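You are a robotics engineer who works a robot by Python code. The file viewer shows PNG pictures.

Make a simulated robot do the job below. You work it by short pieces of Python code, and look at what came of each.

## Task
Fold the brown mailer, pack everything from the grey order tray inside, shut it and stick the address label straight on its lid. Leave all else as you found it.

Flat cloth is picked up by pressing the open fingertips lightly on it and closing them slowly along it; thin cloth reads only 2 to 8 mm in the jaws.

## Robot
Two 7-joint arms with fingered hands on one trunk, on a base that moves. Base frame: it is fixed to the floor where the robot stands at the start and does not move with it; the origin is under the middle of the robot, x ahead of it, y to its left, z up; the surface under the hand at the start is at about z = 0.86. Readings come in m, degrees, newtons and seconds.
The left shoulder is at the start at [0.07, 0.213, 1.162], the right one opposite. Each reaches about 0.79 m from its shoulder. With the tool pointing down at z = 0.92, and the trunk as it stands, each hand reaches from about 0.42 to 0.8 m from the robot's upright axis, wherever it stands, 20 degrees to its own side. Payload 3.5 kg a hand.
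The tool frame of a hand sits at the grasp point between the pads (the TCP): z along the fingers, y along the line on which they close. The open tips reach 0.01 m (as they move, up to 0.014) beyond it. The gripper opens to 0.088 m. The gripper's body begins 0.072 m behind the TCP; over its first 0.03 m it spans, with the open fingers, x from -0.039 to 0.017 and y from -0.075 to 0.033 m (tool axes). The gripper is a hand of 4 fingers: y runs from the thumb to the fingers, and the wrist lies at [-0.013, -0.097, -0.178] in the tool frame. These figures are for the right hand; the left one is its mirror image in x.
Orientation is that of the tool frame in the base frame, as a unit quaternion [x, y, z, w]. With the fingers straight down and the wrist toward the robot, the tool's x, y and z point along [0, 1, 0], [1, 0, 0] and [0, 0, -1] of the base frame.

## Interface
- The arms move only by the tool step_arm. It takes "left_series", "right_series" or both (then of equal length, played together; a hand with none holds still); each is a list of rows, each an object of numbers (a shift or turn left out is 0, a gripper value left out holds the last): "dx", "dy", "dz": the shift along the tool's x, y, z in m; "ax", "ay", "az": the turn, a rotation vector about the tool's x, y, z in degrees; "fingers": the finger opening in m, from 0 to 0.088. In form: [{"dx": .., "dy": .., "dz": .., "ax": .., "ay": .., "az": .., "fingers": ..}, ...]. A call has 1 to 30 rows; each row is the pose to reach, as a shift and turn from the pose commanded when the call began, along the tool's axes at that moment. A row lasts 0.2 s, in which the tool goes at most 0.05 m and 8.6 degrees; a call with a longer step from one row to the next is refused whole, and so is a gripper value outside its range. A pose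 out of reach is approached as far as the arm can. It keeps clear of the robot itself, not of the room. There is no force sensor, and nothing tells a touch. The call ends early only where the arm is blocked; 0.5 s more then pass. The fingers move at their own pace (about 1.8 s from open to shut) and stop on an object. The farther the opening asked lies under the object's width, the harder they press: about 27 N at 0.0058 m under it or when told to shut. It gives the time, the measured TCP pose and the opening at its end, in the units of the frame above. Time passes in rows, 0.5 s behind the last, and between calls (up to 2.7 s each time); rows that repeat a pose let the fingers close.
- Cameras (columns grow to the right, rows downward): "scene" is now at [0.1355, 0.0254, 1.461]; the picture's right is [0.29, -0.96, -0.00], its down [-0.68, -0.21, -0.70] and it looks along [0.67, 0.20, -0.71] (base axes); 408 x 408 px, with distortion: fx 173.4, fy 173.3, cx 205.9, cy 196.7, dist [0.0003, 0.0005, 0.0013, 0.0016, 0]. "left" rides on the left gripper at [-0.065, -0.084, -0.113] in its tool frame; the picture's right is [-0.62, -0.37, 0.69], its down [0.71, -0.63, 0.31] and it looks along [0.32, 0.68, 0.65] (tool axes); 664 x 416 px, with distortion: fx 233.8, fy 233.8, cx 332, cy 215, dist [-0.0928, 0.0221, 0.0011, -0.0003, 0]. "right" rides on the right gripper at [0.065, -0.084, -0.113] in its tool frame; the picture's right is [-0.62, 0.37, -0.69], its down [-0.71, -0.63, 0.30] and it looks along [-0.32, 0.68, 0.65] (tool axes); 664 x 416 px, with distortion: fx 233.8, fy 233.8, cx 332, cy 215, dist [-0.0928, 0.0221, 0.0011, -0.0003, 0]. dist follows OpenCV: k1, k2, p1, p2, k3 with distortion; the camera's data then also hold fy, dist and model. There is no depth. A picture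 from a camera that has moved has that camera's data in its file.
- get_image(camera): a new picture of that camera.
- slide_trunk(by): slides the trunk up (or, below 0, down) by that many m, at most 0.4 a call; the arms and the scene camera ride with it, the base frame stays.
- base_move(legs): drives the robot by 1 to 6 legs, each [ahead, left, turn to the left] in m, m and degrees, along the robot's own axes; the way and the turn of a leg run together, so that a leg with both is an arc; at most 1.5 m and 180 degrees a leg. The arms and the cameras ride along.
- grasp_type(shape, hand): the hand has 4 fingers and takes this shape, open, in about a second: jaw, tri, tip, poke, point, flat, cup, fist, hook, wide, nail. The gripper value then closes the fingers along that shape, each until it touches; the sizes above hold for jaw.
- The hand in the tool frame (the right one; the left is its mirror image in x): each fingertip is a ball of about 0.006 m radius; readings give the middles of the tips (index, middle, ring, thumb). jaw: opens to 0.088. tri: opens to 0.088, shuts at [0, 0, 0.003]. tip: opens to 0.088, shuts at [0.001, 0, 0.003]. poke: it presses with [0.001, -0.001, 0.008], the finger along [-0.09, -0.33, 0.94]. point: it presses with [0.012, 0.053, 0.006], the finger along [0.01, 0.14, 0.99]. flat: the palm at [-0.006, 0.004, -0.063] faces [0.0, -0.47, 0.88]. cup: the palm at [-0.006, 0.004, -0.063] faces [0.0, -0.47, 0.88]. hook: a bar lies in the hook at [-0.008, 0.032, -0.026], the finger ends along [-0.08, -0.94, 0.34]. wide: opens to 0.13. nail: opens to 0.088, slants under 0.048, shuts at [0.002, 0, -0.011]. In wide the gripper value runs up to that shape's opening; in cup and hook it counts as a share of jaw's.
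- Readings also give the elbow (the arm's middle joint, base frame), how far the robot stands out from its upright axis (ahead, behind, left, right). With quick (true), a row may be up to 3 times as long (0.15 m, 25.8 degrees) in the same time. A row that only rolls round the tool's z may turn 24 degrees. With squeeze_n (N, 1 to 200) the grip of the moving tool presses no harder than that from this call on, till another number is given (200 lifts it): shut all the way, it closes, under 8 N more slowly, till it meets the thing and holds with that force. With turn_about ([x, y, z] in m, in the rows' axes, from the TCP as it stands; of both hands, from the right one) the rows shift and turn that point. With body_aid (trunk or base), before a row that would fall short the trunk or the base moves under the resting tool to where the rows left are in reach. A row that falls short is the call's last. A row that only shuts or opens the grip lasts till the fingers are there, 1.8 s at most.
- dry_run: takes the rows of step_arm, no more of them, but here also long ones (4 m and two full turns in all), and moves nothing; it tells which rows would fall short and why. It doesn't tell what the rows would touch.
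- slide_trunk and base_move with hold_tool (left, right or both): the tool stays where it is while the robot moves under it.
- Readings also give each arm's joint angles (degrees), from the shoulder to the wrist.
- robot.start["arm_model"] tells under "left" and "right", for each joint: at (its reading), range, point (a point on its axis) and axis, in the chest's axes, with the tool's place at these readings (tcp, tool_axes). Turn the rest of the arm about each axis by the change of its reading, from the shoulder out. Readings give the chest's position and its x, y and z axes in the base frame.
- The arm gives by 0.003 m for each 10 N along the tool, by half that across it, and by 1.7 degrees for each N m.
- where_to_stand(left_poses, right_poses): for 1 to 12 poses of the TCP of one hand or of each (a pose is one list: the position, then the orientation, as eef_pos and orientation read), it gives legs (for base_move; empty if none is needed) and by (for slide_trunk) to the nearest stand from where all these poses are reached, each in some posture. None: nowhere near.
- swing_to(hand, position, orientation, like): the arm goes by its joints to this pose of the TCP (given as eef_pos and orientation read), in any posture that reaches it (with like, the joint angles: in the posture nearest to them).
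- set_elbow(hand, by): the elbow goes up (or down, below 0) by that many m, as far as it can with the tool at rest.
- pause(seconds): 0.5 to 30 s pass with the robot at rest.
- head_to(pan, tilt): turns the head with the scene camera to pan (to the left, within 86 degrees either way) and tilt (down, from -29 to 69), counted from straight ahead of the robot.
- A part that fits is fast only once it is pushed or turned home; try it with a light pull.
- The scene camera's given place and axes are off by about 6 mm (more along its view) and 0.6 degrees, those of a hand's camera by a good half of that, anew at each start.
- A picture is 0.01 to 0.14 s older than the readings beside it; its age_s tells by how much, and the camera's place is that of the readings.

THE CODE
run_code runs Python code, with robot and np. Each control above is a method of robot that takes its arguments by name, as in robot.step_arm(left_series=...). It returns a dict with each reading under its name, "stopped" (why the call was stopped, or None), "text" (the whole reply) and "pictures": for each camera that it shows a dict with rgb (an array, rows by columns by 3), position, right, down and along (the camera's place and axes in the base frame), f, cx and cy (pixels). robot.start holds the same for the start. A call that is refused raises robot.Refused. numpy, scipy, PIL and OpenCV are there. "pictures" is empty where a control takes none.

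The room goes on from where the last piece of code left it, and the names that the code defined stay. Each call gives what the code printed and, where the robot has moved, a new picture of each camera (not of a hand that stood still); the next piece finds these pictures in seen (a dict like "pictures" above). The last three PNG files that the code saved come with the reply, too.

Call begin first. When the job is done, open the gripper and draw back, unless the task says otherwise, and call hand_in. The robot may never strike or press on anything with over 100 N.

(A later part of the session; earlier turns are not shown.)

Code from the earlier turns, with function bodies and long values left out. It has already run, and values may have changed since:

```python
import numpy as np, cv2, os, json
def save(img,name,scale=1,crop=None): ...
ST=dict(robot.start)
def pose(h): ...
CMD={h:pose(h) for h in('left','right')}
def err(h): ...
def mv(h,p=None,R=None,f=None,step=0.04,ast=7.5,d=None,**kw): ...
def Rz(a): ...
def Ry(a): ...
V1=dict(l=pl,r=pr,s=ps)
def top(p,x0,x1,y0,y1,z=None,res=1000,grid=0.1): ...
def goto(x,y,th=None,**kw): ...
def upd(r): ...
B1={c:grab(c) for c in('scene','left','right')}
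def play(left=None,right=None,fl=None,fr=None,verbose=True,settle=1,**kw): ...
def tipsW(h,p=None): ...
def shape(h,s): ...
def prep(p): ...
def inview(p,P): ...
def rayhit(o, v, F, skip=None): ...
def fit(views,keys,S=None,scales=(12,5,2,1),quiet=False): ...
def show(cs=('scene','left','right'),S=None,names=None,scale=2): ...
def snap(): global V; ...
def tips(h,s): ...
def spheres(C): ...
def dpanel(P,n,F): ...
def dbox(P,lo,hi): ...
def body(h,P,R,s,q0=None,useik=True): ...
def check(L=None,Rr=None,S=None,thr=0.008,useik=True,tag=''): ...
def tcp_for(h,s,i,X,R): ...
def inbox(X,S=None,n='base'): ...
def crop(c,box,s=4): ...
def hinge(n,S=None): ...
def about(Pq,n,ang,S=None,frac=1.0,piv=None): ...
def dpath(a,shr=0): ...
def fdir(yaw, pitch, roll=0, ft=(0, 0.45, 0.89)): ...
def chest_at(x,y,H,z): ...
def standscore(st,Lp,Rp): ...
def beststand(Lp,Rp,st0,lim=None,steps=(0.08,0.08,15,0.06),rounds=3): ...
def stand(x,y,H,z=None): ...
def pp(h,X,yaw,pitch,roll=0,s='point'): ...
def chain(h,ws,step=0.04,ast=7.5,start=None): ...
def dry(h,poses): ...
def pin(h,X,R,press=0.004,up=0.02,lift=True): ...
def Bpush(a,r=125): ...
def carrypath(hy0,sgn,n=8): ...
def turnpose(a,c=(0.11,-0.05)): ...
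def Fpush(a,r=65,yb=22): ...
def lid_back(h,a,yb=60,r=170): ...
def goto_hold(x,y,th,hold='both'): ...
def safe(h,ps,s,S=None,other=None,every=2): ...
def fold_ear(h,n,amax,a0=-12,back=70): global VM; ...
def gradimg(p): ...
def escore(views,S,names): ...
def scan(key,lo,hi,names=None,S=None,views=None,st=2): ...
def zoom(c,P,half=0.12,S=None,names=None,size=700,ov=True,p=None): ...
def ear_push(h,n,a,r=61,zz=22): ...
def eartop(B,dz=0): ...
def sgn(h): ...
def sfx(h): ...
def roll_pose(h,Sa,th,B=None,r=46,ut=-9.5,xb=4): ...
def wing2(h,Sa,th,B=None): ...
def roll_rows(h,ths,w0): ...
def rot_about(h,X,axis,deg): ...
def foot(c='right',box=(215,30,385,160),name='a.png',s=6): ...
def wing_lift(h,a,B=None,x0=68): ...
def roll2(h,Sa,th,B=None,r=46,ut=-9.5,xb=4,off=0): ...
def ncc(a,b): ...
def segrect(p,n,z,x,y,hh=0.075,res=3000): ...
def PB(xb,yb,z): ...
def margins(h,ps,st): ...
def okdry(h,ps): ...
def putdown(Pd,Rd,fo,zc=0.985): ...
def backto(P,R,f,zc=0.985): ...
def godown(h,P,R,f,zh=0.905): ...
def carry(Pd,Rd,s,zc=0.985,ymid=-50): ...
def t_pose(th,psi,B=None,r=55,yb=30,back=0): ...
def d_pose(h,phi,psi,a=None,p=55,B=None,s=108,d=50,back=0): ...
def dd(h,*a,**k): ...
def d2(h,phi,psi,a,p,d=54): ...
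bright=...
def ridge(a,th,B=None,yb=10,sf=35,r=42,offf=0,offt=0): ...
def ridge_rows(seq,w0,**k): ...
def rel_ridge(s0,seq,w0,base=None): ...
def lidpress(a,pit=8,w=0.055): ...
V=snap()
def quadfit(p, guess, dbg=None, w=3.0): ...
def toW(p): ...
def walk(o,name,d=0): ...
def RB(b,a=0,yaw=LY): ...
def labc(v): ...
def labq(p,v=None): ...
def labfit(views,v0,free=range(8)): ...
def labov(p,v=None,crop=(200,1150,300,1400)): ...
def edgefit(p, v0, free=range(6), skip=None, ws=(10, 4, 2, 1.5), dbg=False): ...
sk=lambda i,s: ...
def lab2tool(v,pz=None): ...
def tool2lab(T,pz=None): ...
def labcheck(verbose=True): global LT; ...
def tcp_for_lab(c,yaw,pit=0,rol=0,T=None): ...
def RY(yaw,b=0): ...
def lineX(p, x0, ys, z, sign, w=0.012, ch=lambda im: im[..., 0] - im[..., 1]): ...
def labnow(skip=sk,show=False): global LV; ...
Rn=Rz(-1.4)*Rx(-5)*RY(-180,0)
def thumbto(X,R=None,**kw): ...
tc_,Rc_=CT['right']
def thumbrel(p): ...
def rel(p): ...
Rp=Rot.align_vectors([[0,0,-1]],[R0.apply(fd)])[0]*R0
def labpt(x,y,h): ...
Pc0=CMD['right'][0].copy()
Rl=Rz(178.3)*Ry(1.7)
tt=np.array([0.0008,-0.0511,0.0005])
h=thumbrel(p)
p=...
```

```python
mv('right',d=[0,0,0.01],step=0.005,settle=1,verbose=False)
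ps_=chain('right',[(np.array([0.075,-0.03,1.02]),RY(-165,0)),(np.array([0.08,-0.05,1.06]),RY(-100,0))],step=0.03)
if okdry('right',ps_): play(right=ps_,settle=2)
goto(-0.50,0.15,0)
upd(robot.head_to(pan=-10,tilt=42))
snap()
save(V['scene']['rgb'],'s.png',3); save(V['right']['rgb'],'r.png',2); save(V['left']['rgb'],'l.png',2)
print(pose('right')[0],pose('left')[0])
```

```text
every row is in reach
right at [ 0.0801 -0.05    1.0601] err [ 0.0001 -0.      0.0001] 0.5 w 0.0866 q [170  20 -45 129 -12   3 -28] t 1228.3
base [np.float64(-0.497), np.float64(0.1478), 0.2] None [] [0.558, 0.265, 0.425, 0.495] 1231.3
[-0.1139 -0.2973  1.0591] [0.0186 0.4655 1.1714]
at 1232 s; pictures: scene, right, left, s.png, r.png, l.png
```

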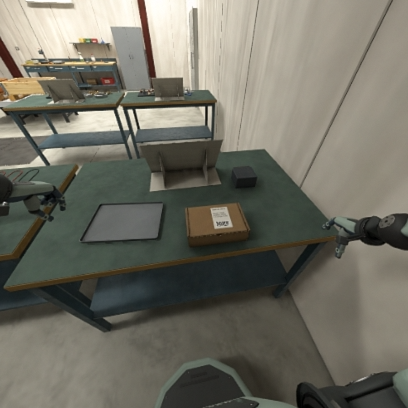

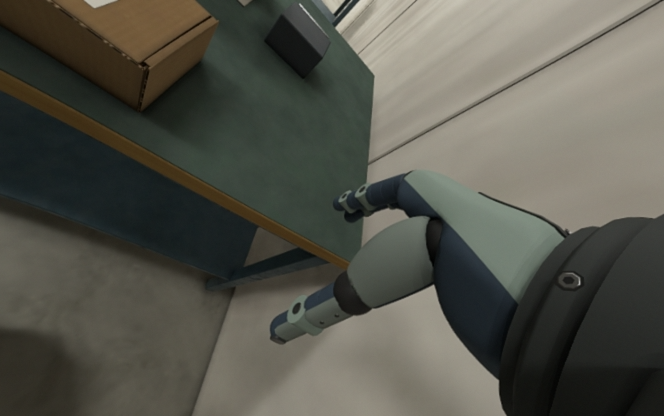

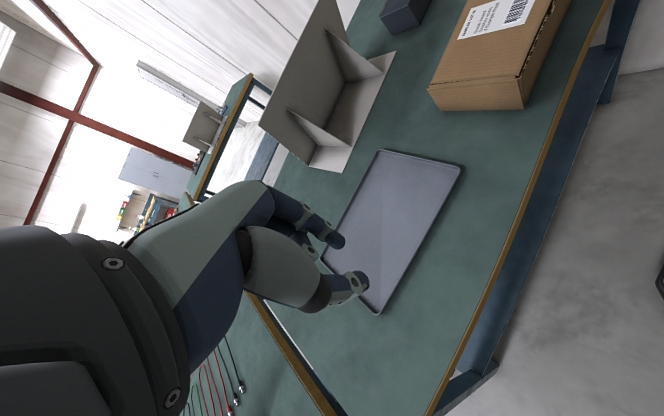

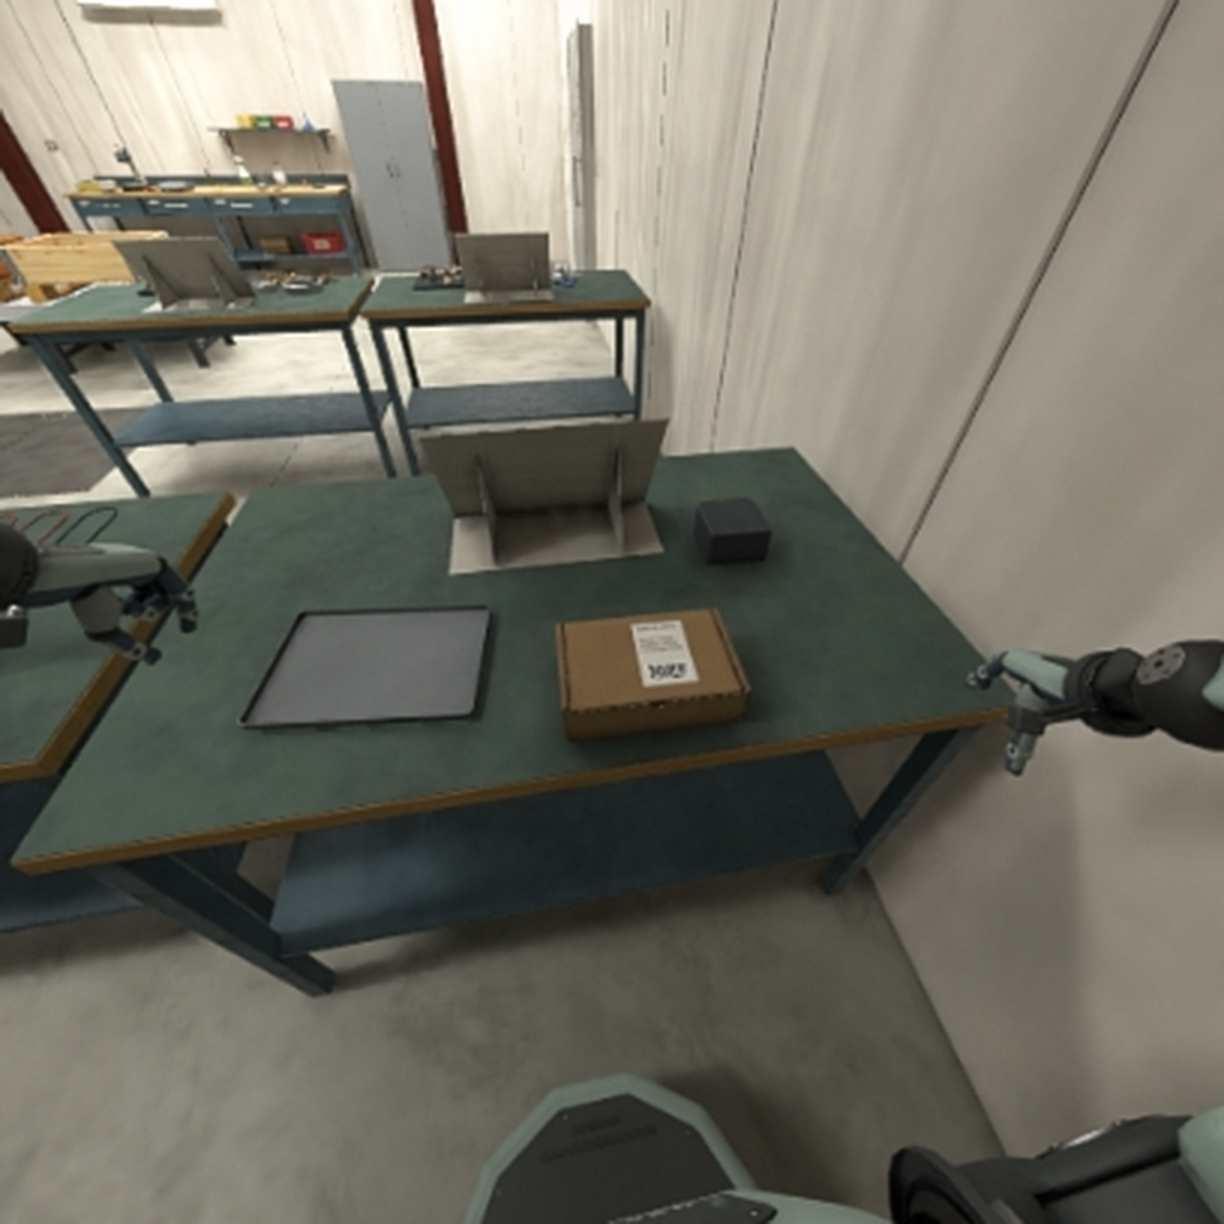

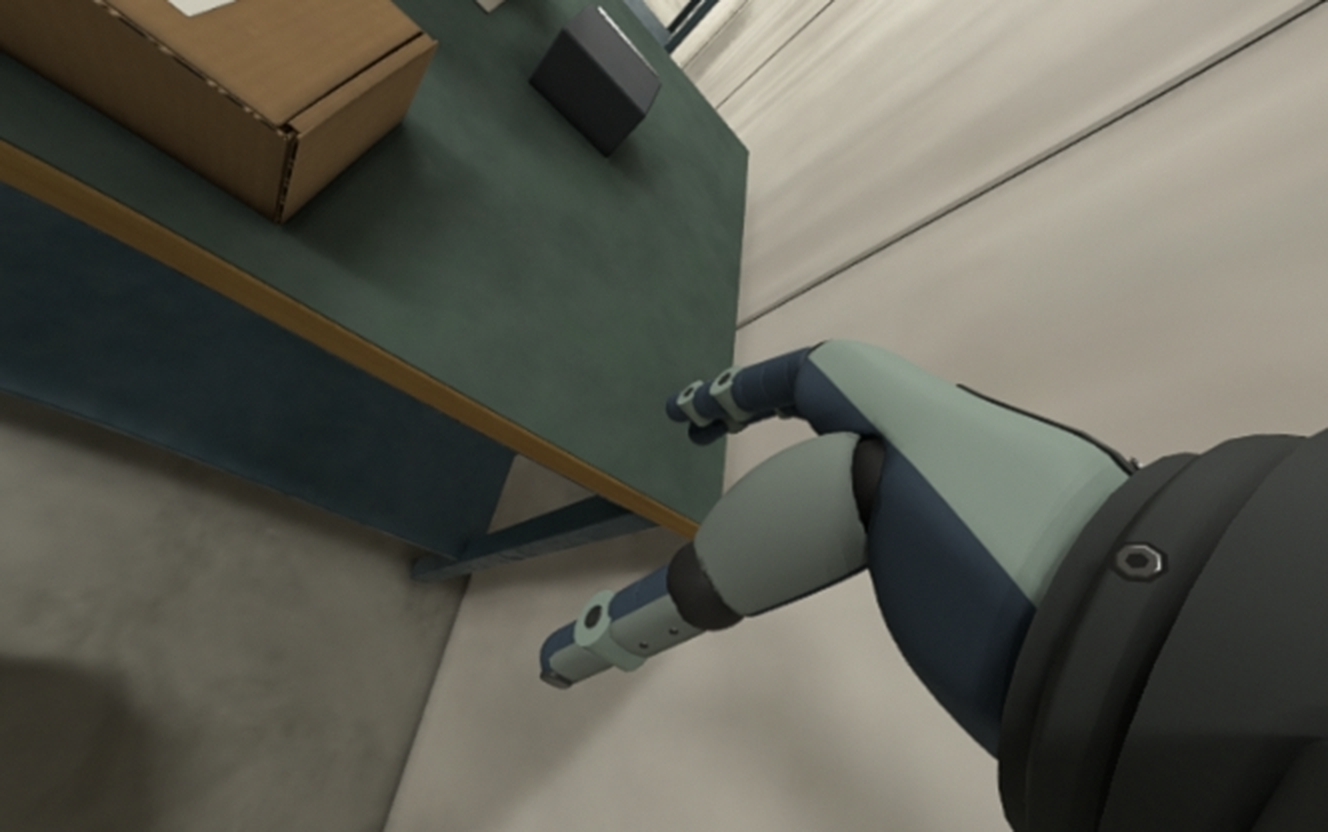

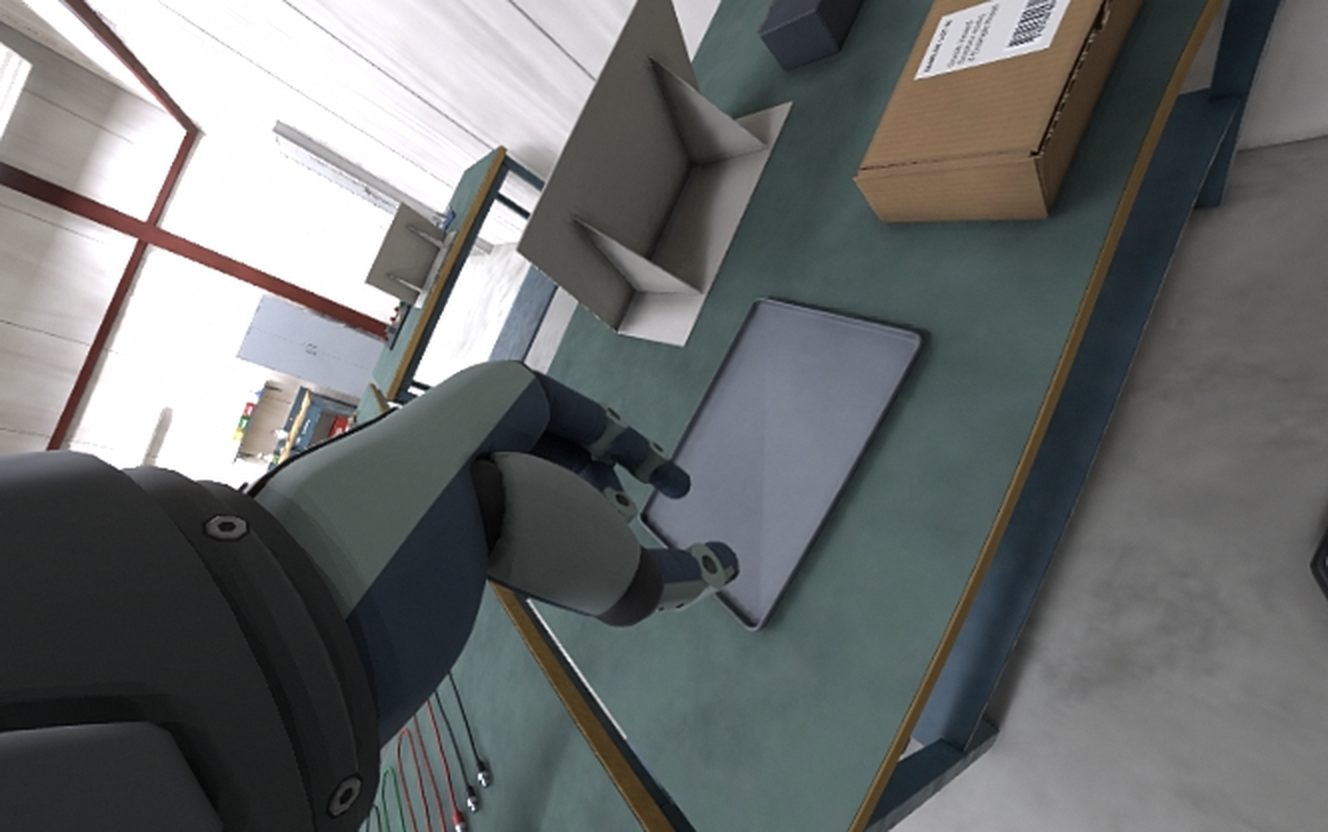

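```python
shape('left','jaw'); shape('right','jaw')
upd(robot.pause(seconds=10)); snap()
a=top(V['scene'],-0.05,0.9,-0.6,0.85,None,600,0.1); b=top(toW(V1['s']),-0.05,0.9,-0.6,0.85,None,600,0.1); c=top(B1['scene'],-0.05,0.9,-0.6,0.85,None,600,0.1)
save(bright(np.vstack([a,c])),'t.png')
save(bright(top(V['scene'],0.0,0.26,-0.17,0.18,0.936,3000,0)),'a.png')
print(ST['left_gripper_width'],ST['right_gripper_width'],pose('left')[0],pose('right')[0])
```

```text
0.0874 0.0866 [0.0186 0.4656 1.1713] [-0.1144 -0.2977  1.0594]
at 1244 s; pictures: scene, left, t.png, a.png
```

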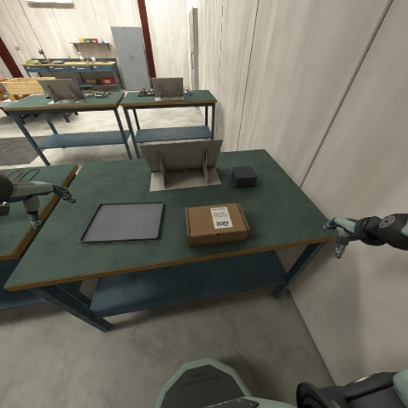

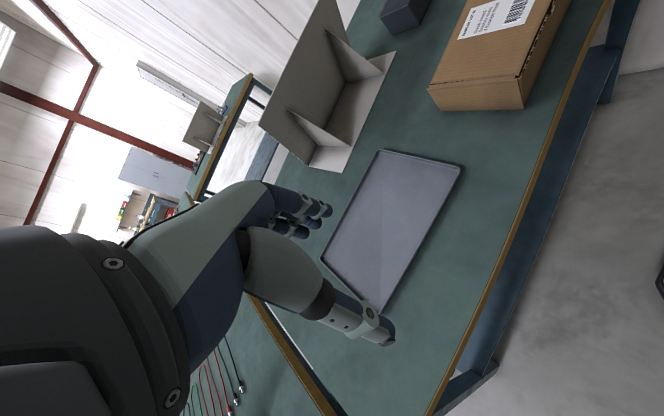

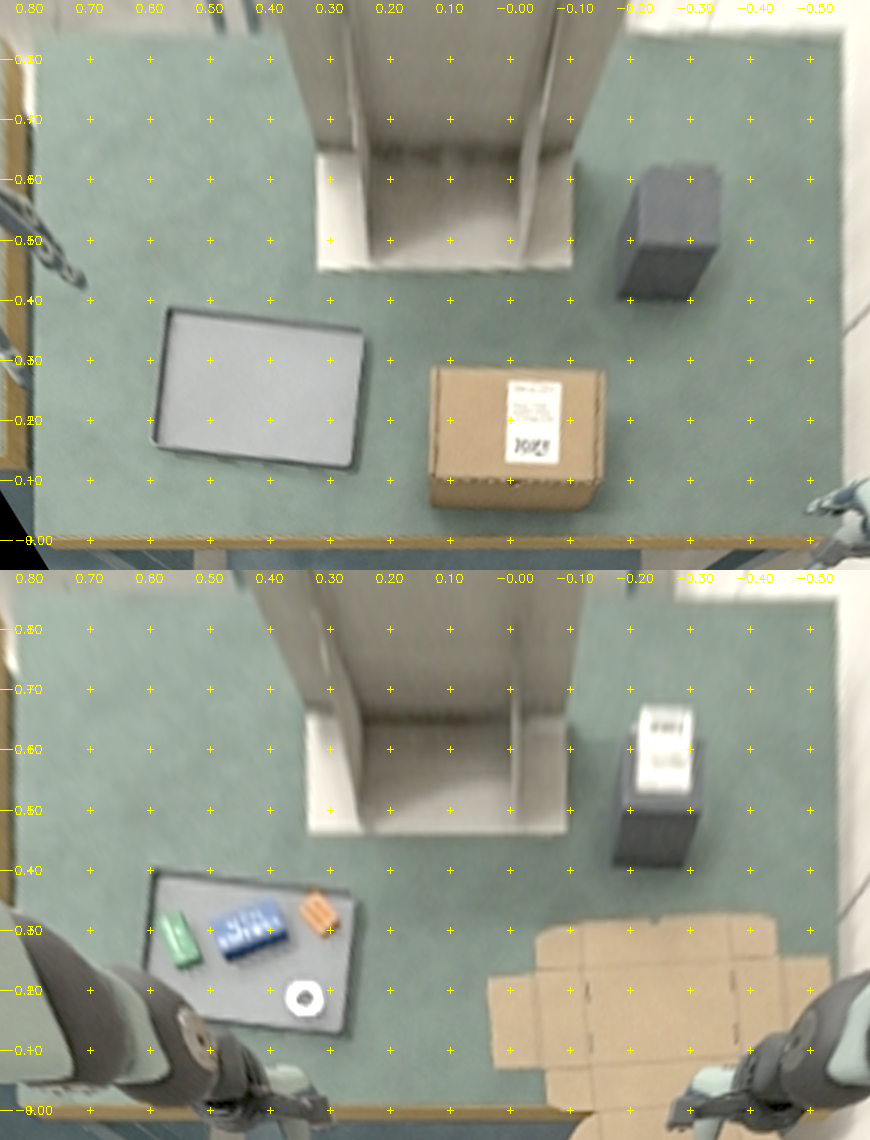

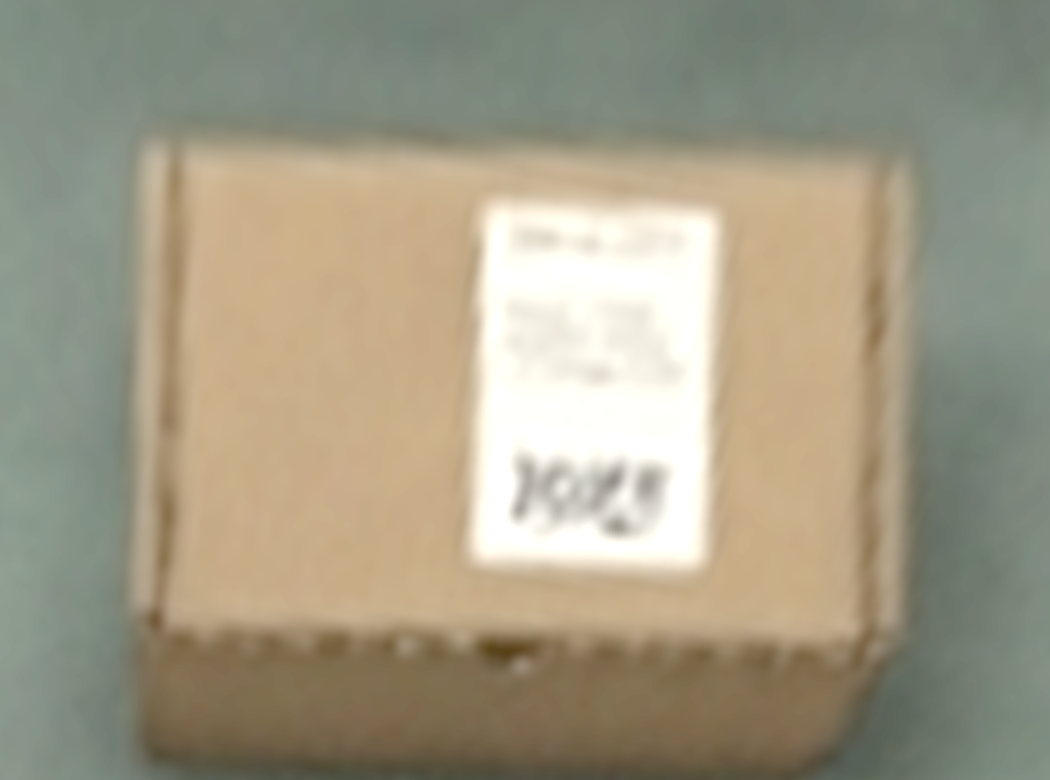

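Request:
hand_in()

```text
Handed in.
```

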